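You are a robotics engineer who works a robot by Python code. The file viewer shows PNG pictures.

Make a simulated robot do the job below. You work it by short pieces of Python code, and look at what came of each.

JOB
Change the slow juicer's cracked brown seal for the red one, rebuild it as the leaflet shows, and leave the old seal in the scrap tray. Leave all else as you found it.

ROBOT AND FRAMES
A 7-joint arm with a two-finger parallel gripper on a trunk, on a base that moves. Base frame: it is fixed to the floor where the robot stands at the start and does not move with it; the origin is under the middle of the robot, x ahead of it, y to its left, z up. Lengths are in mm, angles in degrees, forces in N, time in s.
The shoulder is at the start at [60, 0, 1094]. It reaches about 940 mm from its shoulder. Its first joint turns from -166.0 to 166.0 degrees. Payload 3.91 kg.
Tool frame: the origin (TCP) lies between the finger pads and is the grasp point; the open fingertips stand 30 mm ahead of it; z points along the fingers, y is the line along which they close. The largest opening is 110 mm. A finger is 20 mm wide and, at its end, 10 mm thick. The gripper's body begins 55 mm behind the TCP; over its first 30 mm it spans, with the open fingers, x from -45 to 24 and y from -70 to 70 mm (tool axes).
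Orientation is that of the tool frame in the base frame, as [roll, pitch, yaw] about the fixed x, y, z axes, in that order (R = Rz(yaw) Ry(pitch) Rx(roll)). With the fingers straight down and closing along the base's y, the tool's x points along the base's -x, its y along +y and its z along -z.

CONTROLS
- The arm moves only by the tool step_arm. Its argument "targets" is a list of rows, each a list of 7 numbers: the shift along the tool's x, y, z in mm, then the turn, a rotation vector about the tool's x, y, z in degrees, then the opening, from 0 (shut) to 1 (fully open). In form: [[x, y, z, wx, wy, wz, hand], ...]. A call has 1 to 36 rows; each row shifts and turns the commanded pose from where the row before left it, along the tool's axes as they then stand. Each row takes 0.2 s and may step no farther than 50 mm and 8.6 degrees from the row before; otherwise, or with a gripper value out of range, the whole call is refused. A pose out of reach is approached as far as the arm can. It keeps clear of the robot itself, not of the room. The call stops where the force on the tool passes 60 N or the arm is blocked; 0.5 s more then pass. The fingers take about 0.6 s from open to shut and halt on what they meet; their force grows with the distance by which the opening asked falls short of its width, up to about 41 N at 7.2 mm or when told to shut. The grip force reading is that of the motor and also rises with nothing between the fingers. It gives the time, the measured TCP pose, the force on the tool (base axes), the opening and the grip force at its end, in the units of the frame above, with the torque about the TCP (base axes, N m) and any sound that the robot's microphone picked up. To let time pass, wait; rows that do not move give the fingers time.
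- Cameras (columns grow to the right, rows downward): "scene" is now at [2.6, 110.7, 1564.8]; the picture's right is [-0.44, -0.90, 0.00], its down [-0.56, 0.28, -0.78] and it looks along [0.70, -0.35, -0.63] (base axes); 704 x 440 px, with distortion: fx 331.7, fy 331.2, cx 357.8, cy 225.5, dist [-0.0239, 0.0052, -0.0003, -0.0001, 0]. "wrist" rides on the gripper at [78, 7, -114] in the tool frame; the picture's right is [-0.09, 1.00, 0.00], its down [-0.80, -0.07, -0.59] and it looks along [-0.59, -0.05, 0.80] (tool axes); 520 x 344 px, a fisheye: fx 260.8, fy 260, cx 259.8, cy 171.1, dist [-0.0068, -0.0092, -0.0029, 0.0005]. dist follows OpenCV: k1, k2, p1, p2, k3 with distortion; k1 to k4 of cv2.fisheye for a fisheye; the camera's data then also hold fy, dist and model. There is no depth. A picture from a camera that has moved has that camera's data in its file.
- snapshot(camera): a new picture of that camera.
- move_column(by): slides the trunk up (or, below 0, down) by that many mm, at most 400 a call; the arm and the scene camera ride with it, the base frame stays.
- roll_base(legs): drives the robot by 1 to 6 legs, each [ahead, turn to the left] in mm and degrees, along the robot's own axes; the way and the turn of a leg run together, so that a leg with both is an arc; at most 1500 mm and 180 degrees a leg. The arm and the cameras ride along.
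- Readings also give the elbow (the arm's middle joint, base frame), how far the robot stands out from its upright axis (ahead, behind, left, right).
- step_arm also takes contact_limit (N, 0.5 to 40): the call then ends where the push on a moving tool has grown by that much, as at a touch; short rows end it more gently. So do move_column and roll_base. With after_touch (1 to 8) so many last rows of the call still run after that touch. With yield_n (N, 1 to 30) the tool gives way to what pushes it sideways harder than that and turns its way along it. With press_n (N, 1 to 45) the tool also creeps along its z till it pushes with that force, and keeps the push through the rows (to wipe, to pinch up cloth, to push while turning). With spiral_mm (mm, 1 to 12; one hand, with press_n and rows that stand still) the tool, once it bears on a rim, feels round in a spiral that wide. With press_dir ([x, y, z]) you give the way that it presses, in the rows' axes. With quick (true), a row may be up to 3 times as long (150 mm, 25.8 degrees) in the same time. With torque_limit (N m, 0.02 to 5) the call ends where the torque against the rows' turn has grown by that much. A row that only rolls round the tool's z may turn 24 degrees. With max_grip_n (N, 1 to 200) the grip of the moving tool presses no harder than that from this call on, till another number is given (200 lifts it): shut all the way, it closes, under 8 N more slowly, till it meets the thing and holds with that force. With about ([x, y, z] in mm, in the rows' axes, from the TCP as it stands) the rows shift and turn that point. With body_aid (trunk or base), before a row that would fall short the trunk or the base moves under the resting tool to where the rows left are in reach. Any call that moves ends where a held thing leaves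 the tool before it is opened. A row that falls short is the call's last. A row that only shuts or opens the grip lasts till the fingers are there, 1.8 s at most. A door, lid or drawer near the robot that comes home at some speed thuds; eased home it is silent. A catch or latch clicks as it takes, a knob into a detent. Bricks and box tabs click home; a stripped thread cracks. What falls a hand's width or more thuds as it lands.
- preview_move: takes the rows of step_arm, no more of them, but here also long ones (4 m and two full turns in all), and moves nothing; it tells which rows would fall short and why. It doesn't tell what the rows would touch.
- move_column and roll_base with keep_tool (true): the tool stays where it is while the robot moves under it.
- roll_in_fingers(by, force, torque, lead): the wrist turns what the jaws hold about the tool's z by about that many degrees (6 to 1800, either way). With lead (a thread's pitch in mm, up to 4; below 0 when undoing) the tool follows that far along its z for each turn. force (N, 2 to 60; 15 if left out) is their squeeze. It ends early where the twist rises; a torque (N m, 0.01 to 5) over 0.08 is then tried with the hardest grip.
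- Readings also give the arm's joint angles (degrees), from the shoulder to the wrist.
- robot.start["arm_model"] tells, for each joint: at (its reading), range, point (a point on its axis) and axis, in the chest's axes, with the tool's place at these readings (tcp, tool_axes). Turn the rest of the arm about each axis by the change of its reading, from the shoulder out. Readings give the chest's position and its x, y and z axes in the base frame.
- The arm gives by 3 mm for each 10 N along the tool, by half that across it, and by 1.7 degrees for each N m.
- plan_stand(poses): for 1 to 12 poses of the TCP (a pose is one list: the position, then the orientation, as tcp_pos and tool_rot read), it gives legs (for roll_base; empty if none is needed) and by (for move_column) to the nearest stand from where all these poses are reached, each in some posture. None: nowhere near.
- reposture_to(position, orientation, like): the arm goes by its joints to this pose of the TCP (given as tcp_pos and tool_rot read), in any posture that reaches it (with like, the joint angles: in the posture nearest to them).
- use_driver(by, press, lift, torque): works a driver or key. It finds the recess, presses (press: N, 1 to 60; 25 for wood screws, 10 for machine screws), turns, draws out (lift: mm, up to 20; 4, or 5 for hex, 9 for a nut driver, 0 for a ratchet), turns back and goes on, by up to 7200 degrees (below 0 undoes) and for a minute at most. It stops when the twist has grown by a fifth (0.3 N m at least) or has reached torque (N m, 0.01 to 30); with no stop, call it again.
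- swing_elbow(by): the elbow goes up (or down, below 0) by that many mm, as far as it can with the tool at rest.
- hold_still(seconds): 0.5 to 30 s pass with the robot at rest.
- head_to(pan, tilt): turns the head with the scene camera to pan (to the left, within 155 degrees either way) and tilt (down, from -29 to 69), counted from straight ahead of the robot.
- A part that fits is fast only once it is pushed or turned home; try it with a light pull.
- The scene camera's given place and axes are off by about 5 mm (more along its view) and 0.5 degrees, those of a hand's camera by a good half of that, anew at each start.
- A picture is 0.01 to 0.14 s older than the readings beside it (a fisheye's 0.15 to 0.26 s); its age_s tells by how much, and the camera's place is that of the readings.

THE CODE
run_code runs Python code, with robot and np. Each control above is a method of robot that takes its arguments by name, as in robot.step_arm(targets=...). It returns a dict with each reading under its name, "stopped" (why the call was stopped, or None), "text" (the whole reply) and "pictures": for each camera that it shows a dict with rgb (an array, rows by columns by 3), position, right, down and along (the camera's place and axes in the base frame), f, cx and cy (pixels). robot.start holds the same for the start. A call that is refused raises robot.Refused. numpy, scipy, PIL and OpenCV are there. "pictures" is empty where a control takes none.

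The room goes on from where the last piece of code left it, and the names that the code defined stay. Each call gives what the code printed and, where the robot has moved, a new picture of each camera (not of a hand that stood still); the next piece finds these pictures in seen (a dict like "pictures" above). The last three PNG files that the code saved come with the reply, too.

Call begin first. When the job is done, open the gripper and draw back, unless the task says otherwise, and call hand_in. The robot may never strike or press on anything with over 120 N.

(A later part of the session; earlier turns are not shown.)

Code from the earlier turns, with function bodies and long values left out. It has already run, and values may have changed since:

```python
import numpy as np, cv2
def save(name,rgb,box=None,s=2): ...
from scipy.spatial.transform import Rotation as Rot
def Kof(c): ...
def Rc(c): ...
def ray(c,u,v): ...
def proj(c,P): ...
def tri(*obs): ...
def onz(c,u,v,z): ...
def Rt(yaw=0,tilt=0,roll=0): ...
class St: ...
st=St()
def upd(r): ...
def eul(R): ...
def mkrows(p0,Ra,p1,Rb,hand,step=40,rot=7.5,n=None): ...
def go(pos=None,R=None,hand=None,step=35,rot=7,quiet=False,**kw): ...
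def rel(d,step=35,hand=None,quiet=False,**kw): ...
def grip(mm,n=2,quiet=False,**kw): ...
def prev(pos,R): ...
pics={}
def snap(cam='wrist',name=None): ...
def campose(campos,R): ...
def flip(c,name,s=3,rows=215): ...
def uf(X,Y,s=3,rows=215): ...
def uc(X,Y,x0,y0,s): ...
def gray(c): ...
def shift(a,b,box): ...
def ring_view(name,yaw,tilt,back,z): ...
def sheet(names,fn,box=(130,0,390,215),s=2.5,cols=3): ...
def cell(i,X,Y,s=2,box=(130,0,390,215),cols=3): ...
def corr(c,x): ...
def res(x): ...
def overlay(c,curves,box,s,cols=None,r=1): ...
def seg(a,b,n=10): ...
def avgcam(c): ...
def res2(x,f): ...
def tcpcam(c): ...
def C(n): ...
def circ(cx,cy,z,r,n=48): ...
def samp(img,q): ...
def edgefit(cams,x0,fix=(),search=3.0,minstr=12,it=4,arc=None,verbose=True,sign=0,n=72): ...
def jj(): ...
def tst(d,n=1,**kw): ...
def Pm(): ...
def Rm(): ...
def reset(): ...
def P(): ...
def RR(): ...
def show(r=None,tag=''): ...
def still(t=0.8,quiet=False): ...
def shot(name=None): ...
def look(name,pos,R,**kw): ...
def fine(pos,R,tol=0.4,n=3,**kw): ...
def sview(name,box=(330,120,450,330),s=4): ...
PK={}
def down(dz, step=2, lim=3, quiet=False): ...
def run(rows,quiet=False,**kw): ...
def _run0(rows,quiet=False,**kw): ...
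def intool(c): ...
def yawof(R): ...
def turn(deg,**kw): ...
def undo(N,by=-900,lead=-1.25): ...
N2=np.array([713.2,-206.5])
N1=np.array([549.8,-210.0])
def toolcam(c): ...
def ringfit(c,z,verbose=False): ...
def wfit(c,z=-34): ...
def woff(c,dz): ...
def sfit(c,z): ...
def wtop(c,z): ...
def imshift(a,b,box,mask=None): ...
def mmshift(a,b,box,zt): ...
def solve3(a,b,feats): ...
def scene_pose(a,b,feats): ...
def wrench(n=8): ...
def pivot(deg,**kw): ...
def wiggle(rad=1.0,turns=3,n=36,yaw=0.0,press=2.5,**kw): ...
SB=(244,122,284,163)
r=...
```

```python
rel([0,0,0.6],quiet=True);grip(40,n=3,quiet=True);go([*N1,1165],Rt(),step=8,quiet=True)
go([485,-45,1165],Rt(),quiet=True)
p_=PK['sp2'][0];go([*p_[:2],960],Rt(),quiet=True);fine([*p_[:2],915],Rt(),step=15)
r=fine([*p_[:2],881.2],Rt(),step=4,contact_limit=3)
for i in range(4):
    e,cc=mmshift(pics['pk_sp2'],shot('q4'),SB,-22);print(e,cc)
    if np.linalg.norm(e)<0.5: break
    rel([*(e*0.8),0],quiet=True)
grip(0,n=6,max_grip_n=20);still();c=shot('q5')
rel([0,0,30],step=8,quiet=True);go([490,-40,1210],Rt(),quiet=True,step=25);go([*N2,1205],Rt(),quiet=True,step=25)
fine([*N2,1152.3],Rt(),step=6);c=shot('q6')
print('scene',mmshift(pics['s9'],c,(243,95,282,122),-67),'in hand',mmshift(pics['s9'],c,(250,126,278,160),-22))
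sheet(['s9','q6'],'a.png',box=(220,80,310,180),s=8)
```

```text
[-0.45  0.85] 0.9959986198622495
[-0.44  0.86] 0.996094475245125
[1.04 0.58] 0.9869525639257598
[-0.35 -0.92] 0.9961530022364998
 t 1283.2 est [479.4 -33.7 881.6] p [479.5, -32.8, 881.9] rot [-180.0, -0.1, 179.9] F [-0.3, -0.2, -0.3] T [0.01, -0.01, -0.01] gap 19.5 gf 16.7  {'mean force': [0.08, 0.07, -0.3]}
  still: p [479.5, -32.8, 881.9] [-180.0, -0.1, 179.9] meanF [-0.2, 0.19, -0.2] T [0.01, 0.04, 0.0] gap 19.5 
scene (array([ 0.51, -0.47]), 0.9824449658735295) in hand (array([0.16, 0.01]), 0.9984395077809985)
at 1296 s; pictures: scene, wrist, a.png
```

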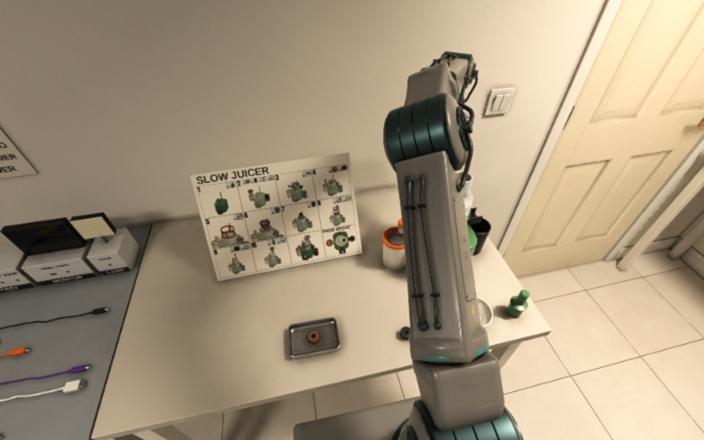

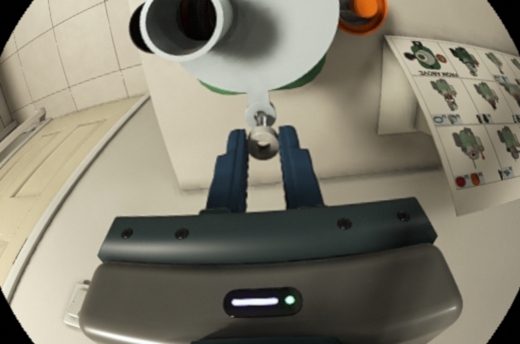

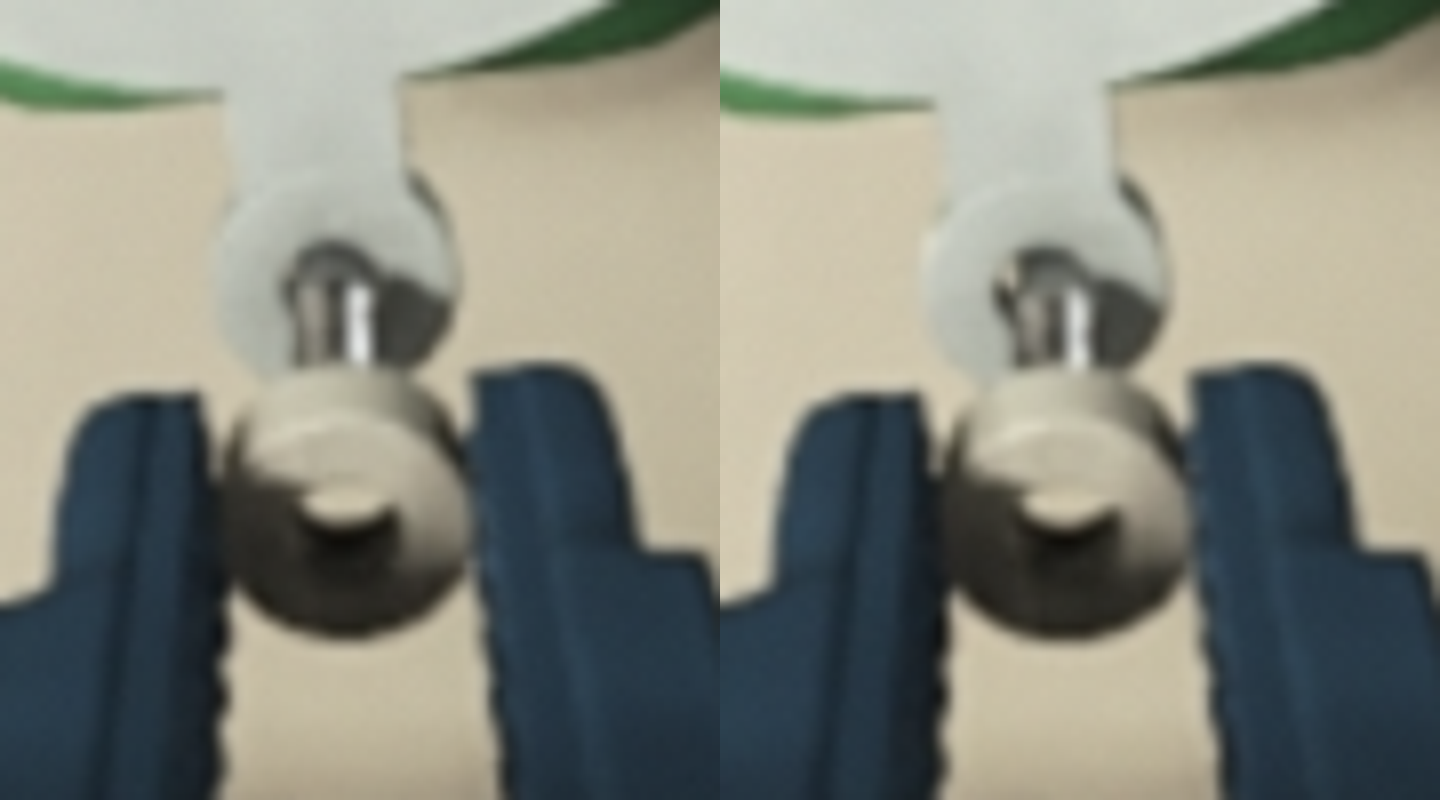

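```python
rel([-0.6,0,0],quiet=True)
def slide_on(zseat,zmin,tries=5,lim=3.5,wig=True):
    for i in range(tries):
        r=down(P()[2]-zmin,step=1,lim=lim);F=still()
        if not r['stopped'] or P()[2]<zseat: return True
        if P()[2]<1128 and wig:
            wiggle(0.9,press=1.5);F=still()
            if P()[2]<zseat: return True
        if P()[2]>1141: print('on the tip');return False
        rel([0,0,2],quiet=True)
        n=np.linalg.norm(F[:2])
        if n>0.6: rel([*(F[:2]/n*0.6),0],quiet=True)
    return False
ok=slide_on(1119.8,1114);print(ok)
c=shot('q7');sheet(['s8','q7'],'a.png',box=(220,90,310,190),s=8)
```

```text
TOUCH t 1300.0 est [ 712.6 -206.5 1142.5] p [712.7, -206.2, 1142.5] [-180.0, 0.1, 180.0] F [2.1, -0.6, 0.2] T [0.01, -0.05, 0.03] gap 19.5 
  still: p [712.7, -206.2, 1142.6] [-180.0, 0.1, 180.0] meanF [2.52, -0.21, -0.75] T [-0.02, -0.08, 0.0] gap 19.5 
on the tip
False
at 1301 s; pictures: scene, wrist, a.png
```

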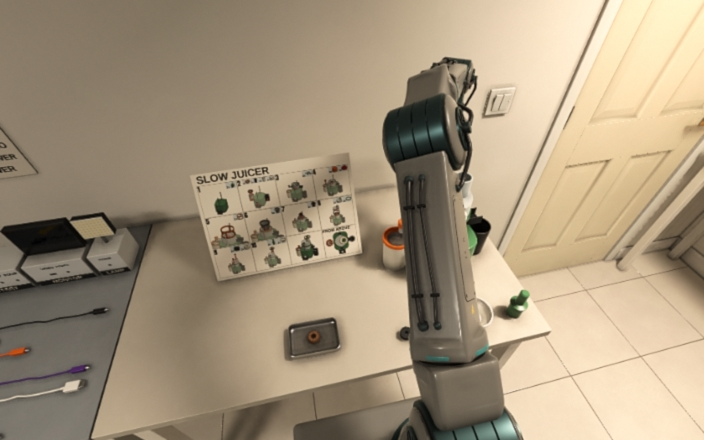

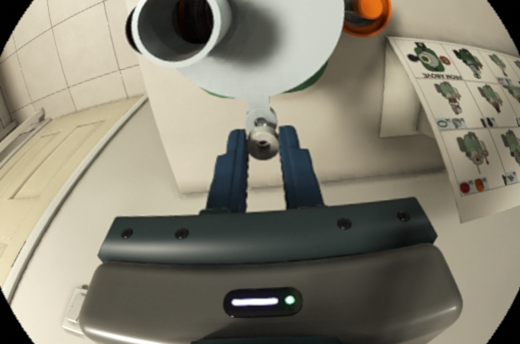

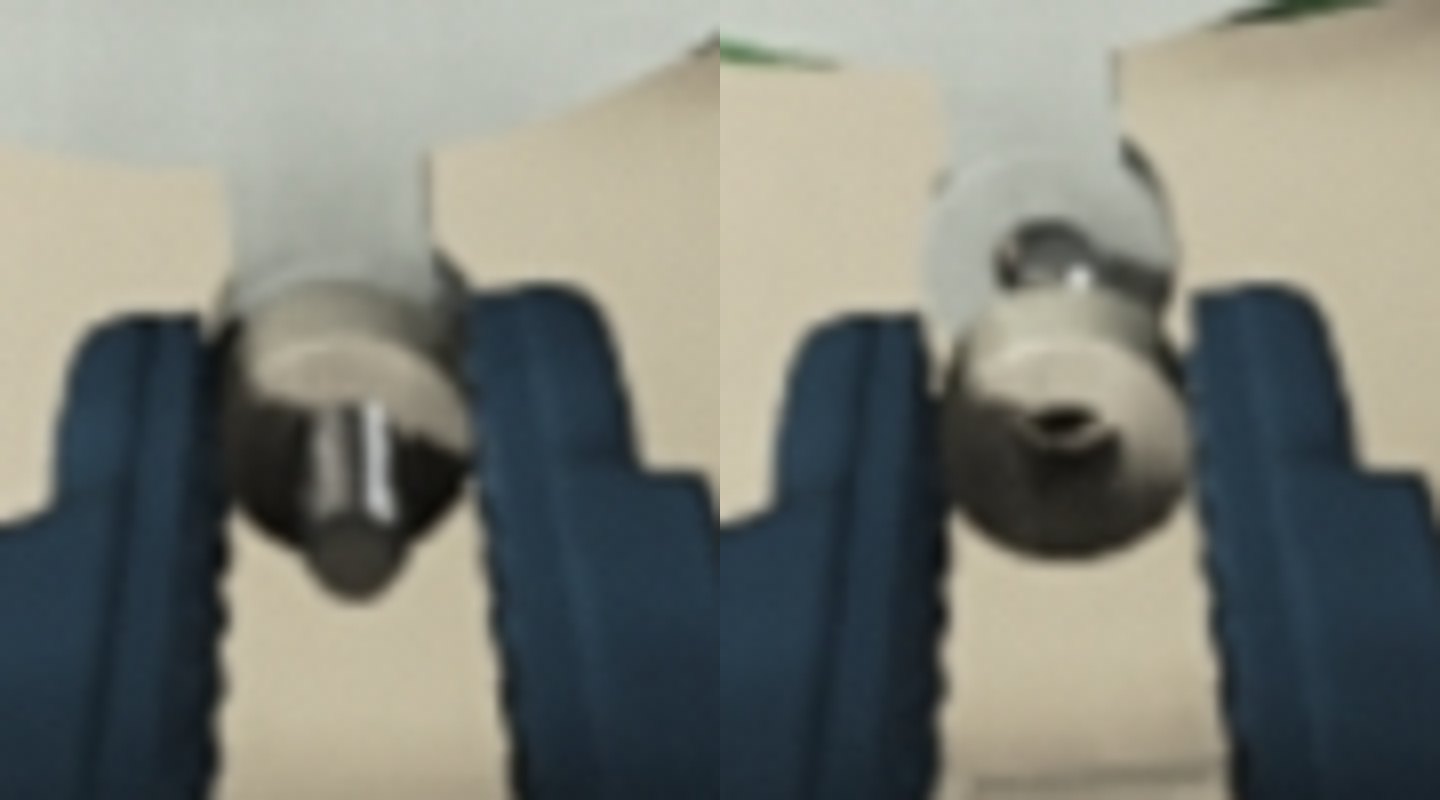

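```python
rel([1.3,0,0.5],quiet=True);still()
ok=slide_on(1119.8,1114);print(ok)
c=shot('q7');sheet(['s8','q7'],'a.png',box=(220,90,310,190),s=8)
```

```text
still: p [713.4, -205.3, 1143.3] [-179.9, -0.2, 179.9] meanF [0.01, 0.07, 0.15] T [0.01, 0.01, -0.02] gap 19.5 
  TOUCH t 1307.4 est [ 713.7 -206.1 1125.4] p [714.3, -205.1, 1125.4] [-179.9, -0.2, 179.9] F [-0.8, 0.1, 1.1] T [0.0, -0.01, 0.02] gap 19.5 
  still: p [714.3, -205.1, 1125.4] [-179.9, -0.2, 179.9] meanF [0.04, 0.06, 0.39] T [0.0, 0.0, -0.01] gap 19.5 
 t 1315.8 est [ 713.7 -206.1 1117.9] p [713.9, -206.5, 1117.9] rot [-179.9, -0.2, 179.9] F [-0.4, -1.1, 1.6] T [-0.02, -0.01, -0.02] gap 19.5 gf 17.2  
  still: p [713.9, -206.5, 1117.9] [-179.9, -0.2, 179.9] meanF [0.19, -0.51, 0.48] T [-0.02, 0.01, -0.02] gap 19.5 
True
at 1317 s; pictures: scene, wrist, a.png
```

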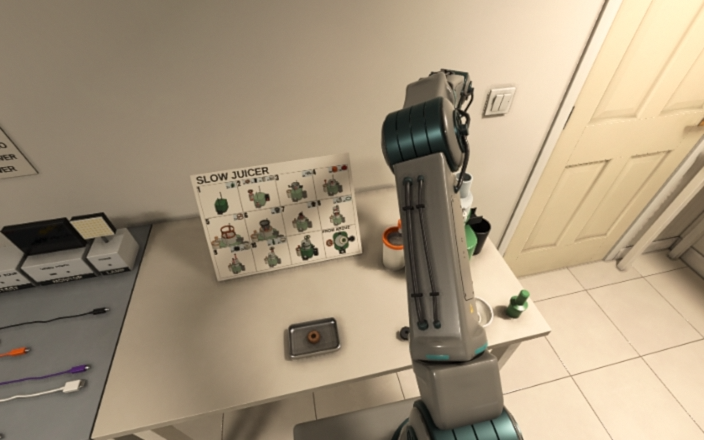

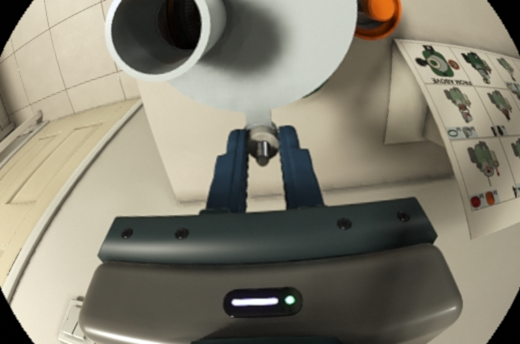

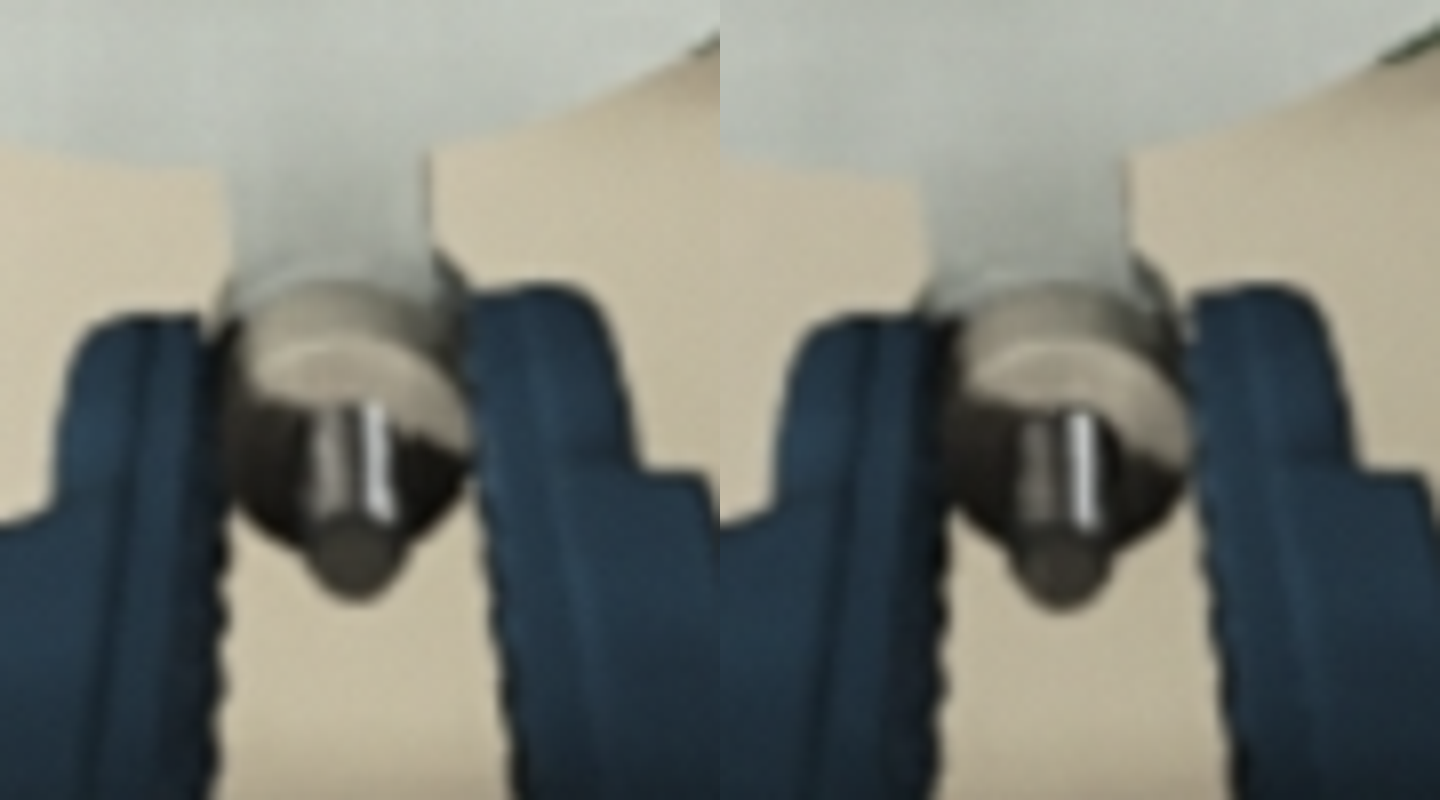

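```python
grip(40,n=3,quiet=True);go([*N2,1205],Rt(),step=10,quiet=True);shot('q8')
go([430,-130,1200],Rt(),quiet=True,hand=48/110)
p_=PK['nut1'][0];go([*p_[:2],960],Rt(),quiet=True);fine([*p_[:2],915],Rt(),step=15)
r=fine([*p_[:2],882.6],Rt(),step=4,contact_limit=3);jj()
def nutfit(c,z=-19.0):
    return edgefit([toolcam(c)],[0,0,z,15.5],search=4,fix=(2,3),verbose=False,arc=(-1,0.05),sign=1,n=120,it=5)[:2]
print('refs',nutfit(pics['n8']),nutfit(pics['pk_nut1']),nutfit(pics['m8']),nutfit(pics['pk_nut2']),nutfit(pics['n1'],-18),nutfit(pics['m2'],-18))
for i in range(5):
    e=nutfit(shot('u0'));print(e)
    if abs(e[0])<0.35 and abs(e[1])<0.7: break
    rel([*(e*0.8),0],quiet=True)
grip(0,n=6,max_grip_n=25);still();c=shot('u1');print(nutfit(c))
rel([0,0,30],step=8,quiet=True);go([420,-130,1175],Rt(),quiet=True,step=25);go([*N1,1175],Rt(),quiet=True,step=25)
fine([550.2,-210,1152.2],Rt(),step=5);c=shot('u2');print(nutfit(c))
print('scene vs q2',mmshift(pics['q2'],c,(245,66,280,104),-130))
sheet(['q2','u2'],'a.png',box=(220,70,310,180),s=8)
```

```text
large innovation [-3.5  1.6  2.3]
  large innovation [ 0.6 -1.8 -3.6]
J [22.2, 37.8, -1.0, 141.6, 45.6, 0.9, -68.6] elbow [356.8, -98.3, 1438.7] trunk [-605.0, 5.0]
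refs [0.81 0.08] [1.33 0.98] [ 1.71 -0.13] [2.32 0.81] [-1.05  0.15] [0.37 0.53]
[1.96 1.34]
[0.16 0.37]
 t 1335.6 est [ 391.5 -118.9  882.3] p [391.0, -118.3, 881.0] rot [179.9, -0.1, -179.7] F [0.2, -0.4, 0.1] T [0.0, 0.0, -0.04] gap 30.0 gf 23.3  {'mean force': [-0.15, -0.11, -0.11]}
  still: p [391.0, -118.3, 881.0] [179.9, -0.1, -179.7] meanF [-0.06, -0.27, 0.04] T [-0.03, 0.0, 0.01] gap 30.0 
[0.19 0.03]
[ 0.09 -0.04]
scene vs q2 (array([-1.51, -0.16]), 0.9955385496662522)
at 1346 s; pictures: scene, wrist, a.png
```

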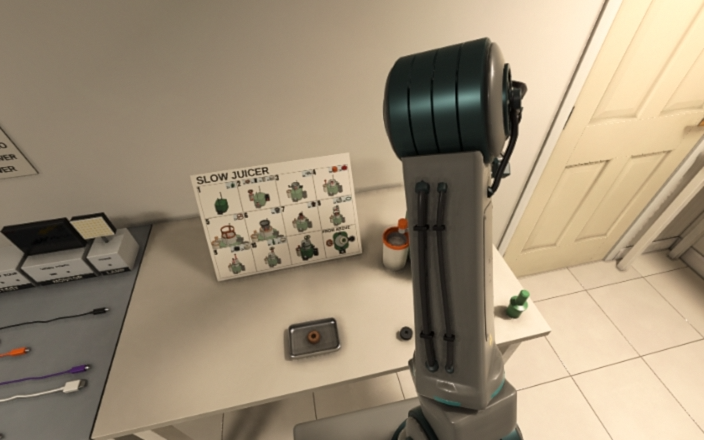

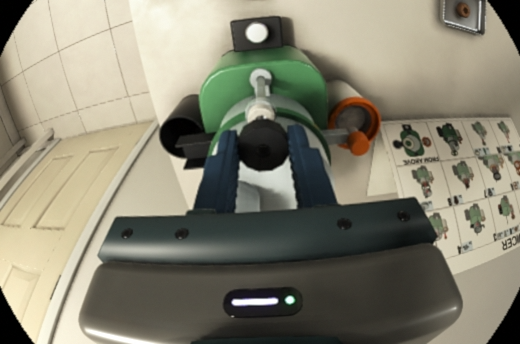

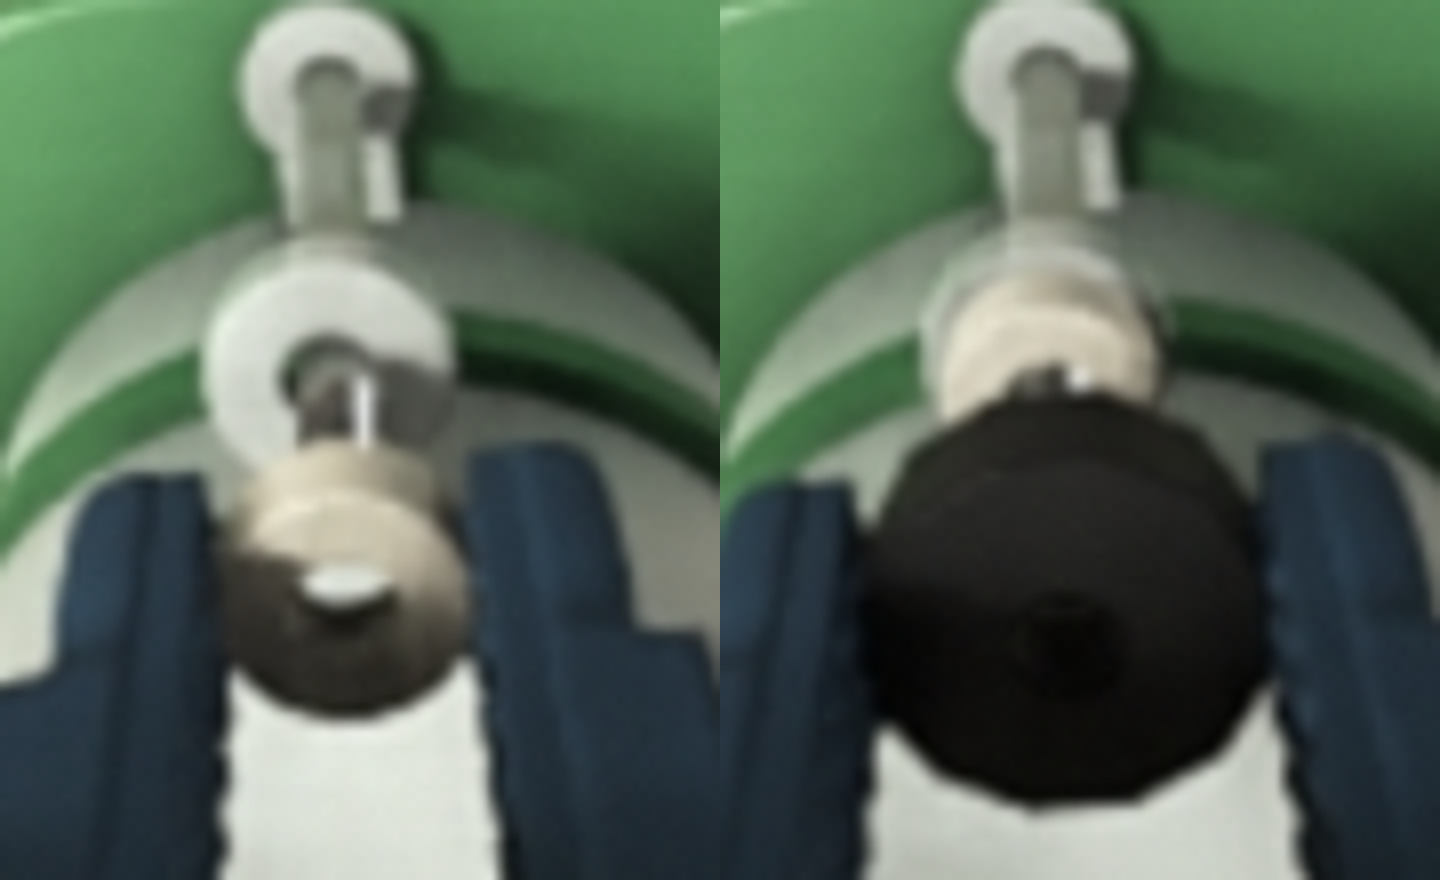

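```python
rel([-0.7,0,0],quiet=True)
def nut_down():
    for i in range(6):
        r=down(P()[2]-1126,step=0.8,lim=3.5);F=still()
        n=np.linalg.norm(F[:2])
        if not r['stopped'] or n<0.8: break
        rel([*(F[:2]/n*0.7),0.8],quiet=True)
nut_down();c=shot('u3');sheet(['u2','u3'],'a.png',box=(220,80,310,190),s=7)
```

```text
TOUCH t 1352.4 est [ 549.5 -210.  1133. ] p [550.0, -208.9, 1133.0] [179.9, 0.1, 180.0] F [-1.3, 2.1, -0.9] T [0.06, 0.02, -0.02] gap 30.0 
  still: p [550.0, -208.9, 1133.0] [179.9, 0.1, 180.0] meanF [-1.09, 2.74, -0.53] T [0.01, -0.02, 0.04] gap 30.0 
  TOUCH t 1355.0 est [ 549.2 -209.3 1133. ] p [550.0, -208.8, 1133.0] [179.9, 0.1, 180.0] F [0.5, 0.0, 0.6] T [-0.01, 0.04, 0.02] gap 30.0 
  still: p [550.0, -208.8, 1133.0] [179.9, 0.1, 180.0] meanF [-0.05, -0.01, 0.35] T [-0.05, 0.01, -0.02] gap 30.0
at 1356 s; pictures: scene, wrist, a.png
```

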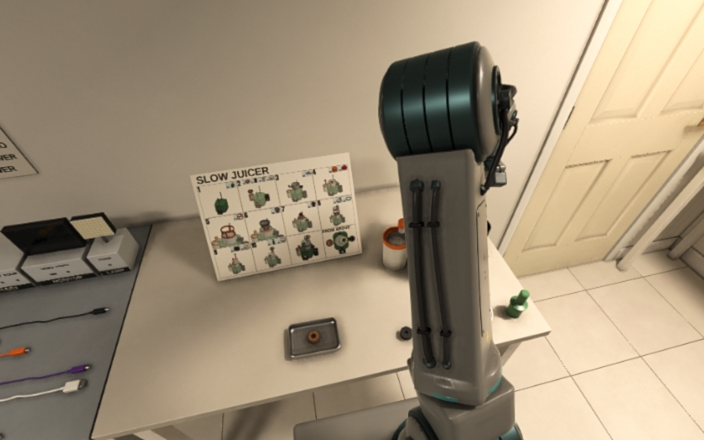

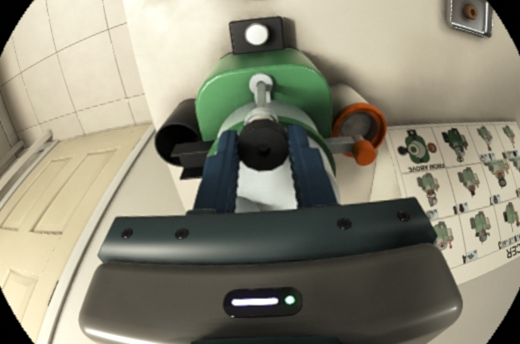

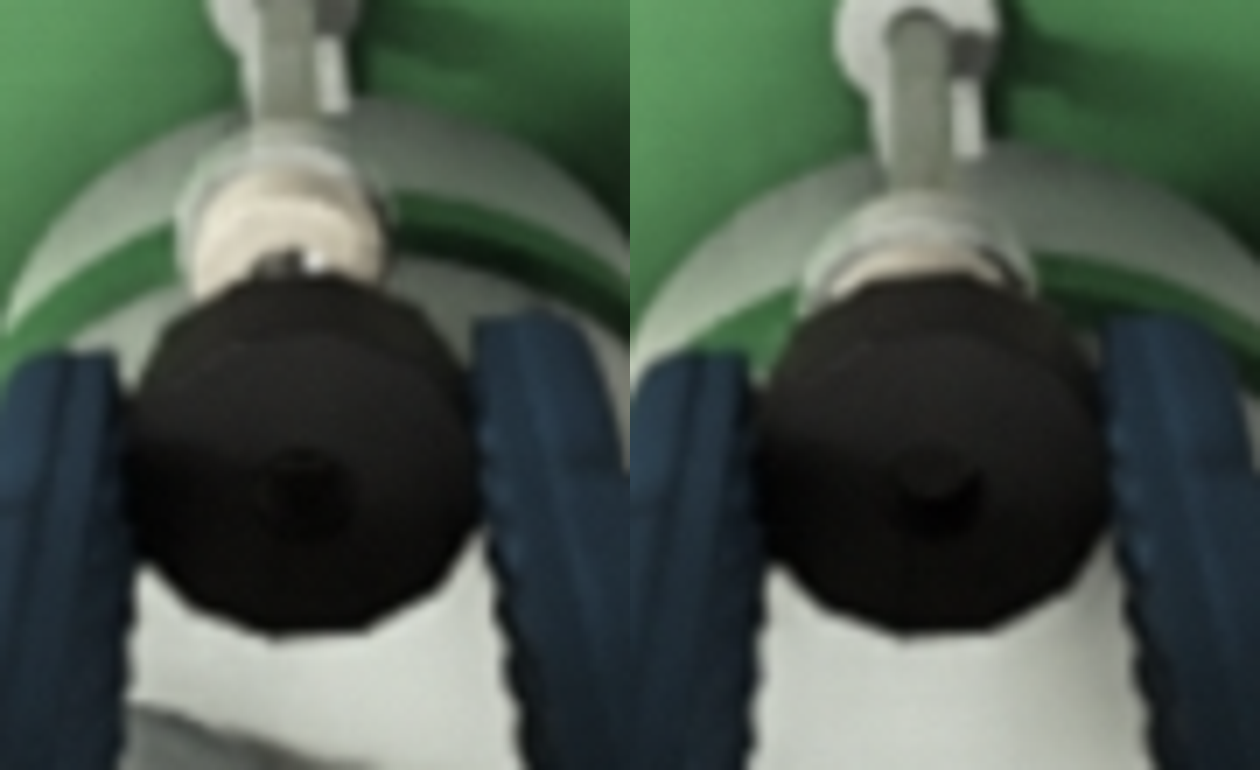

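```python
jj();print(st.r.get("joints allow a turn about the tool's z of"))
NP=P()[:2].copy()
def screw(deg,press=3,step=10,**kw):
    n=int(np.ceil(abs(deg)/step));p0,R0_=P(),RR()
    r=run([[0,0,0,0,0,deg/n,st.hand]]*n,quiet=True,press_n=press,**kw)
    if not r['stopped']: st.p=np.array([p0[0],p0[1],Pm()[2]]);st.R=R0_@Rot.from_euler('z',deg,degrees=True).as_matrix();st.vp=0.2;st.vr=0.01
    show();return r
for i in range(3):
    r=screw(50,torque_limit=0.25)
    if r['stopped']: break
F,T=wrench(3);print(F,T);jj()
r=rel([0,0,3],step=0.6,contact_limit=6);still()
```

```text
J [-9.6, 28.1, -46.3, 102.0, 23.2, 60.0, -45.2] elbow [313.9, 5.8, 1480.2] trunk [-605.0, 5.0]
None
 t 1357.8 est [ 549.2 -209.3 1132.9] p [550.8, -210.7, 1132.9] rot [179.9, 0.0, 130.3] F [-0.2, 0.1, 3.0] T [0.03, 0.06, 0.06] gap 30.0 gf 22.9  
 t 1359.2 est [ 549.2 -209.3 1132.9] p [549.7, -210.6, 1132.9] rot [-180.0, 0.1, 79.8] F [-2.6, -0.6, 3.4] T [0.0, 0.03, 0.05] gap 30.0 gf 22.9  
 t 1360.5 est [ 549.2 -209.3 1132.7] p [548.9, -209.8, 1132.7] rot [179.9, -0.1, 30.0] F [-3.3, -2.1, 3.3] T [-0.02, 0.03, 0.02] gap 30.0 gf 23.2  
[-3.38 -1.35  2.41] [-0.01  0.03  0.04]
J [-25.1, 44.6, -75.7, 102.2, 45.8, 71.3, 86.5] elbow [371.5, 83.3, 1425.9] trunk [-605.0, 5.0]
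  TOUCH t 1363.6 est [ 549.2 -209.3 1132.7] p [548.9, -209.8, 1132.7] [179.9, 0.2, 29.6] F [-3.7, -1.5, -0.1] T [0.0, -0.01, 0.04] gap 30.0 
  still: p [548.9, -209.8, 1132.7] [179.9, 0.2, 29.6] meanF [-3.59, -1.99, -0.01] T [-0.04, 0.0, 0.03] gap 30.0
at 1364 s; pictures: scene, wrist
```

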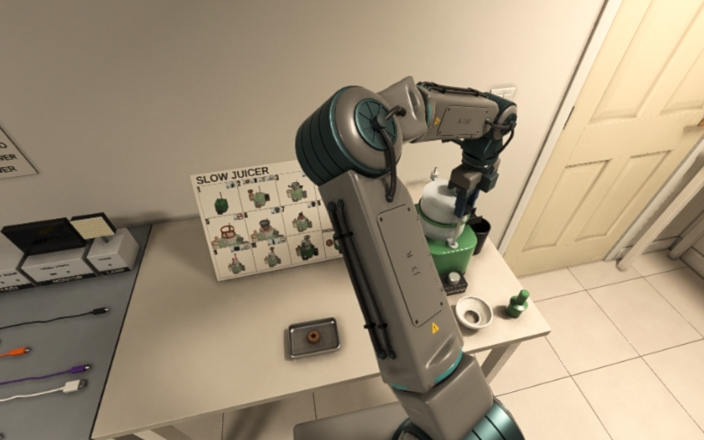

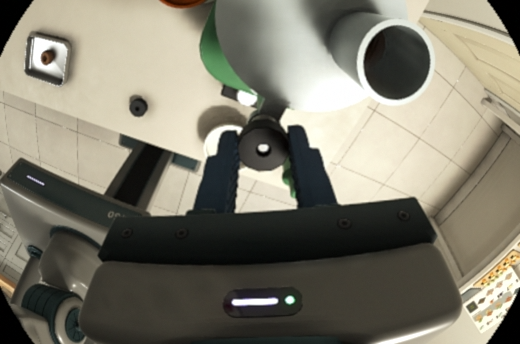

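```python
grip(44,n=3,quiet=True);turn(150);fine([549.5,-209.8,1132.7],Rt())
tn1=150
r=upd(robot.roll_in_fingers(by=900,force=15,lead=1.25,torque=0.07));reset();show();jj();tn1+=r['fingers rolled'];st.hand=r['finger_gap']/110
c=shot('u4');sheet(['u3','u4'],'a.png',box=(220,80,310,190),s=7)
```

```text
t 1420.9 est [ 548.9 -211.6 1129.5] p [548.9, -211.6, 1129.5] rot [-178.9, 0.0, -0.1] F [0.2, -0.1, -0.4] T [0.0, -0.01, 0.01] gap 47.5 gf 0.0  {'mean force': [-0.12, -0.09, 0.05], 'fingers rolled': 900.0, 'strokes': 6}
J [-14.3, 31.7, -54.5, 101.9, 29.7, 62.5, 129.3] elbow [328.6, 21.5, 1468.9] trunk [-604.0, 6.0]
at 1421 s; pictures: scene, wrist, a.png
```

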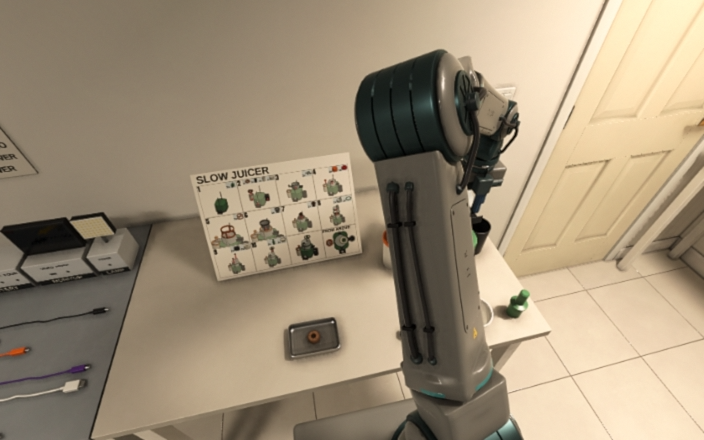

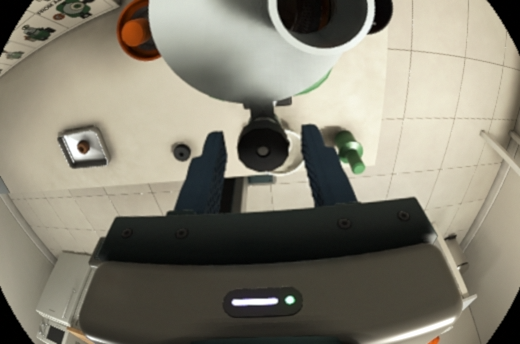

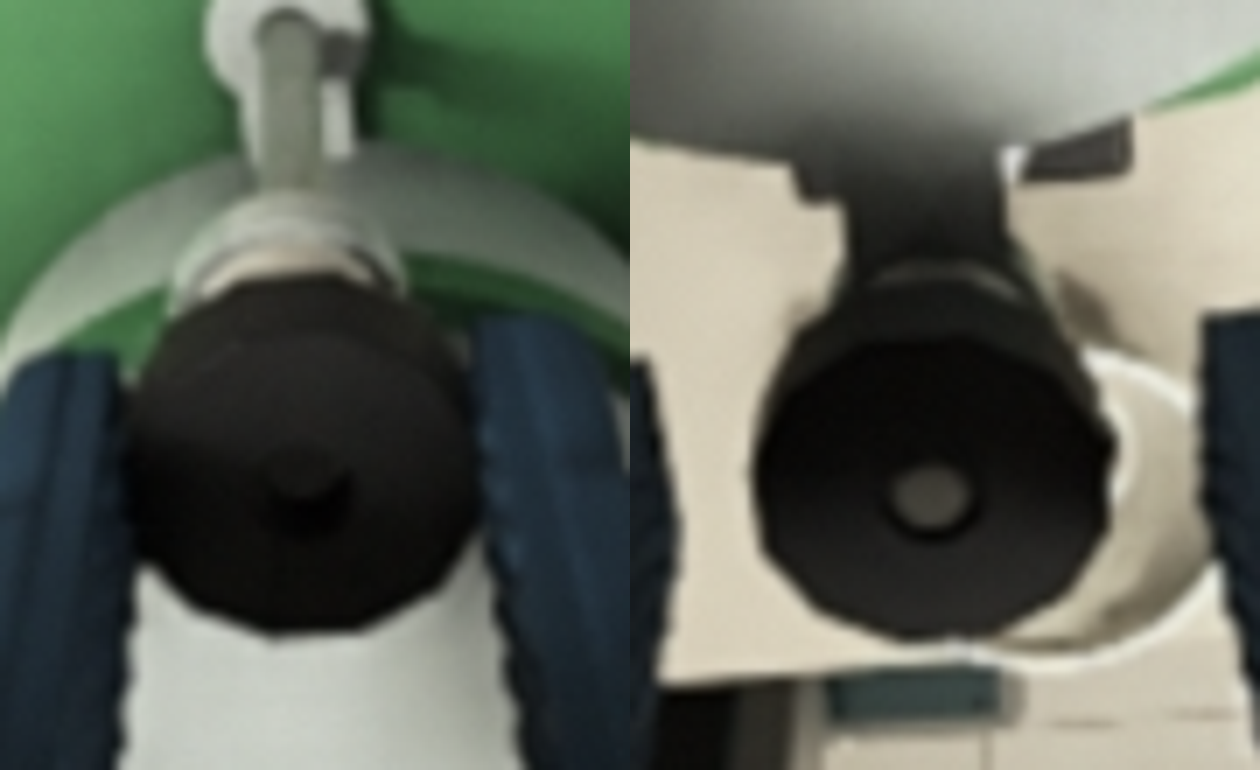

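```python
st.vr=0.3
turn(180);fine([549.7,-209.9,1129.3],Rt());show()
r=upd(robot.roll_in_fingers(by=900,force=15,lead=1.25,torque=0.07));reset();show();jj();tn1+=r['fingers rolled'];st.hand=r['finger_gap']/110;print(tn1/360)
c=shot('u5');sheet(['n1','u5'],'a.png',box=(220,80,310,190),s=7)
```

```text
t 1425.6 est [ 549.7 -209.9 1129.3] p [548.3, -209.6, 1128.6] rot [-179.8, 0.1, 179.8] F [-0.2, 0.0, -0.5] T [0.01, 0.01, -0.03] gap 47.5 gf 0.1  
 t 1490.2 est [ 549.2 -209.2 1127.8] p [549.2, -209.2, 1127.8] rot [-179.9, -0.2, 73.0] F [0.1, 0.1, 0.9] T [0.05, -0.02, -0.04] gap 47.5 gf 0.0 STOP:the twist at the wrist rose to the torque asked for {'mean force': [-0.05, 0.16, -0.17], 'fingers rolled': 595.0, 'strokes': 8}
J [-27.1, 59.8, -90.1, 102.5, 60.5, 84.1, 33.2] elbow [422.5, 114.6, 1354.7] trunk [-606.0, 4.0]
4.569444444444445
at 1491 s; pictures: scene, wrist, a.png
```

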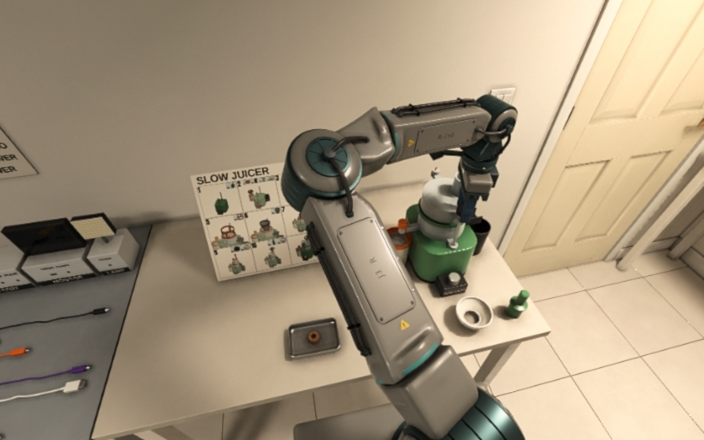

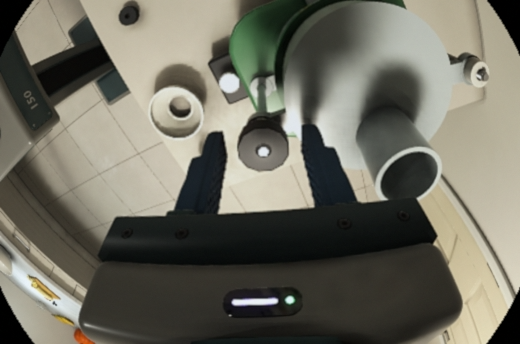

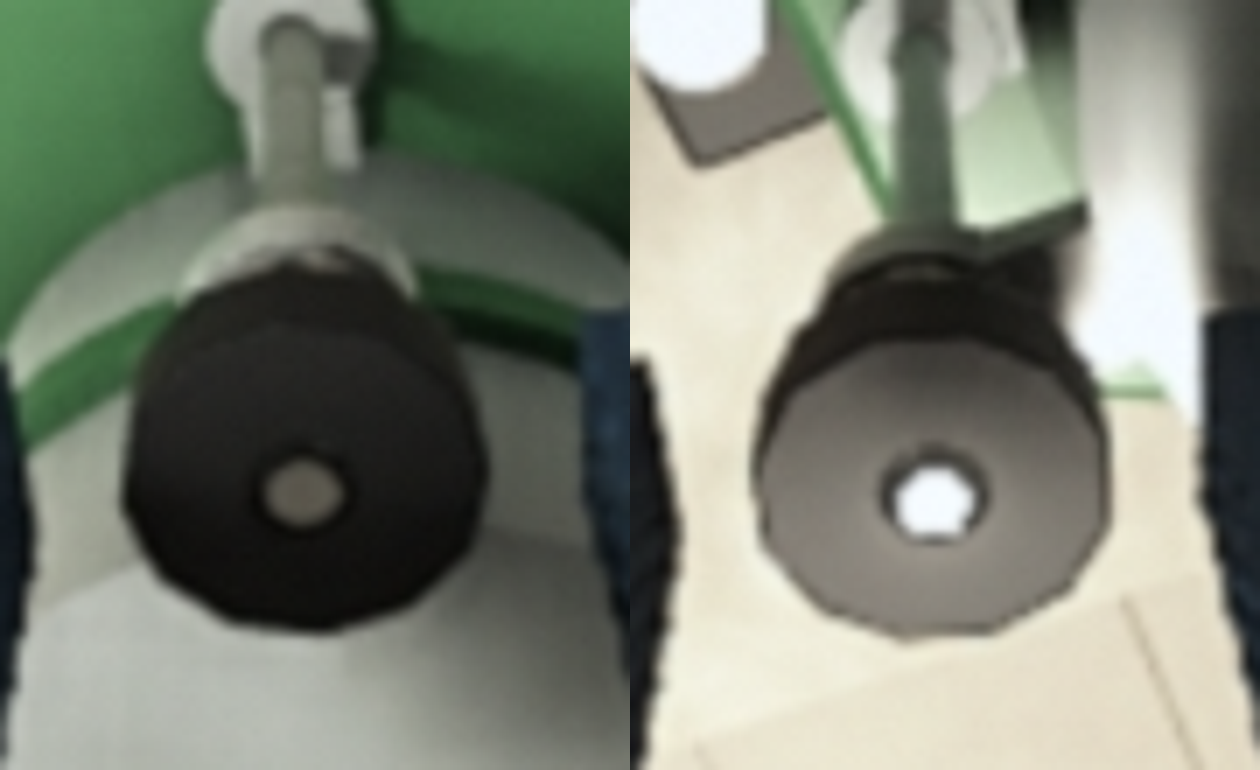

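```python
rel([0,0,45],step=10,quiet=True);turn(-yawof(RR()));go([540,-200,1200],Rt(),quiet=True)
r=upd(robot.swing_elbow(by=120));jj()
go([430,-70,1190],Rt(),quiet=True,hand=48/110)
p_=PK['nut2'][0];go([*p_[:2],960],Rt(),quiet=True);fine([p_[0]+1.5,p_[1]+.5,915],Rt(),step=15)
r=fine([p_[0]+1.5,p_[1]+.5,882.6],Rt(),step=4,contact_limit=3);jj()
for i in range(6):
    e=nutfit(shot('v0'));print(e)
    if abs(e[0])<0.35 and abs(e[1])<0.7: break
    rel([*(e*0.8),0],quiet=True)
grip(0,n=6,max_grip_n=25);still();c=shot('v1');print(nutfit(c))
rel([0,0,30],step=8,quiet=True);go([440,-60,1210],Rt(),quiet=True,step=25);go([*N2,1205],Rt(),quiet=True,step=25)
fine([713.5,-206.3,1152.3],Rt(),step=5);c=shot('v2');print(nutfit(c))
print('scene vs q6',mmshift(pics['q6'],c,(225,78,300,103),-67))
sheet(['q6','v2'],'a.png',box=(220,70,310,180),s=8)
```

```text
J [-11.0, 20.4, -45.3, 99.1, 15.5, 66.9, -38.9] elbow [271.0, 3.5, 1506.7] trunk [-606.0, 4.0]
J [10.9, 37.7, 1.3, 142.9, 40.0, -1.0, -49.7] elbow [371.2, -48.8, 1439.0] trunk [-606.0, 4.0]
[-2.1  -1.19]
[-0.14 -0.18]
 t 1508.0 est [400.4 -50.  882.6] p [401.3, -50.1, 882.6] rot [179.9, 0.1, -179.8] F [-0.2, -0.1, -0.2] T [0.05, -0.01, 0.0] gap 30.8 gf 22.6  {'mean force': [0.07, 0.01, -0.09]}
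  still: p [401.3, -50.1, 882.6] [179.9, 0.1, -179.8] meanF [0.01, 0.18, 0.26] T [0.01, 0.0, 0.01] gap 30.8 
[-0.23 -0.01]
[-0.29  0.05]
scene vs q6 (array([0.48, 5.63]), 0.8883792503166063)
at 1522 s; pictures: scene, wrist, a.png
```

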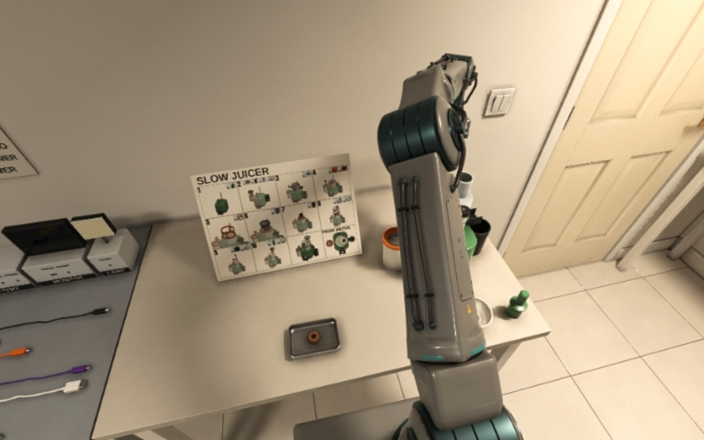

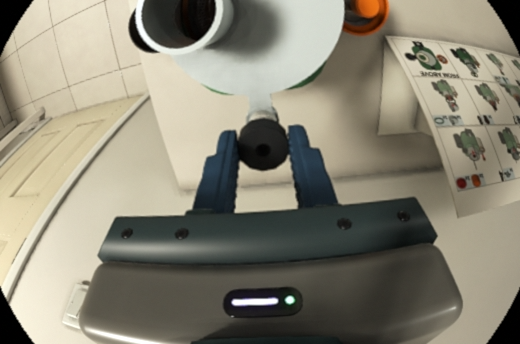

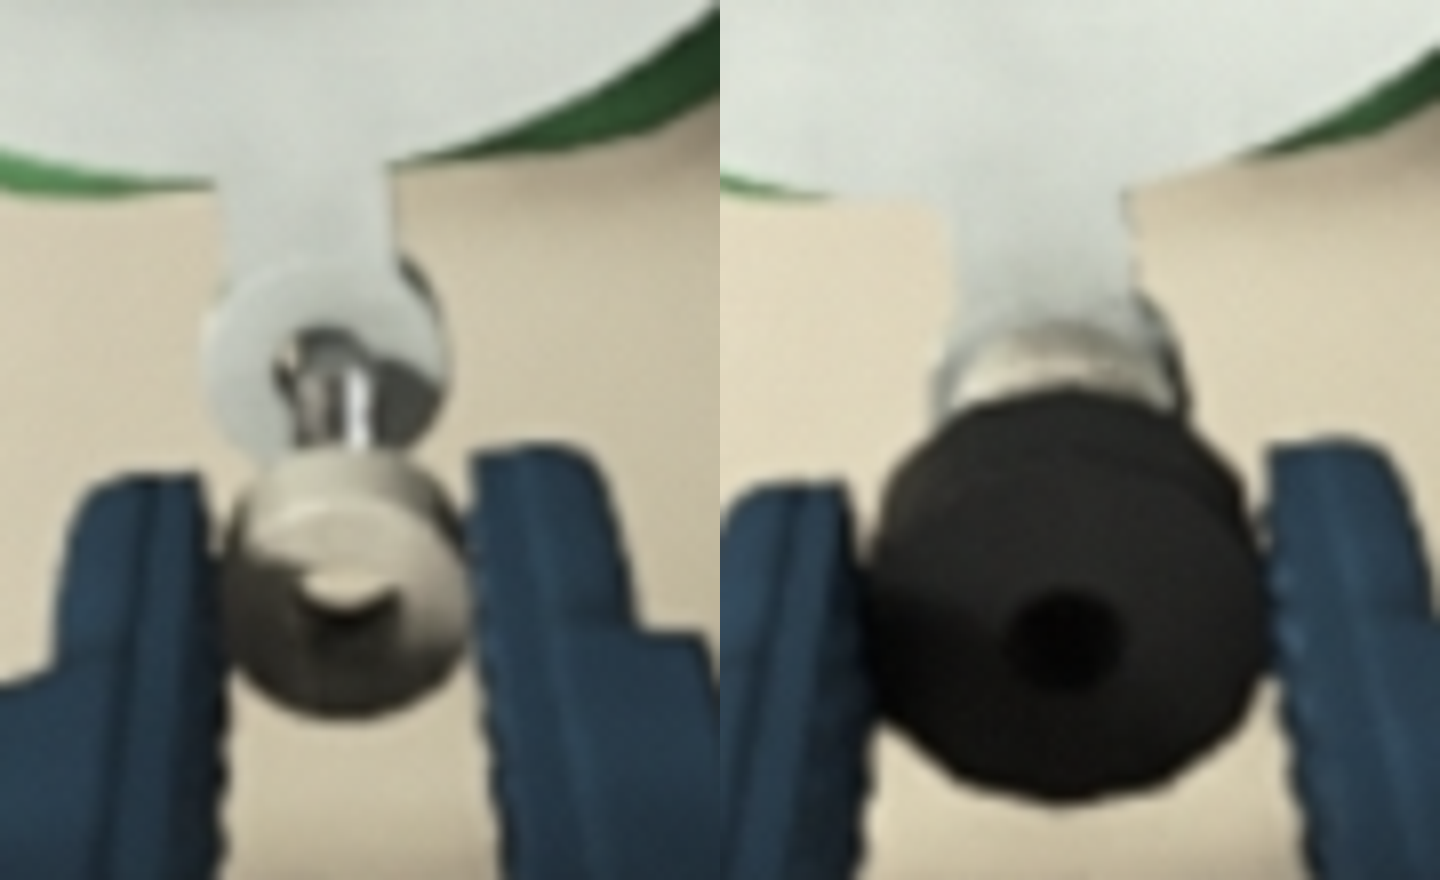

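```python
rel([0.3,0,0],quiet=True)
for i in range(4):
    r=down(P()[2]-1130,step=0.8,lim=2.5);F=still()
    n=np.linalg.norm(F[:2])
    if not r['stopped'] or n<0.8: break
    rel([*(F[:2]/n*0.7),0.8],quiet=True)
c=shot('v3');sheet(['v2','v3'],'a.png',box=(220,70,310,180),s=8)
```

```text
TOUCH t 1526.5 est [ 714.  -206.3 1137.5] p [715.0, -205.8, 1137.5] [-179.9, 0.0, -179.9] F [0.2, -1.0, 1.2] T [-0.01, 0.04, 0.02] gap 30.8 
  still: p [715.3, -207.1, 1136.5] [-179.9, 0.0, -179.9] meanF [0.06, 0.12, 0.88] T [0.04, -0.04, -0.03] gap 30.8
at 1528 s; pictures: scene, wrist, a.png
```

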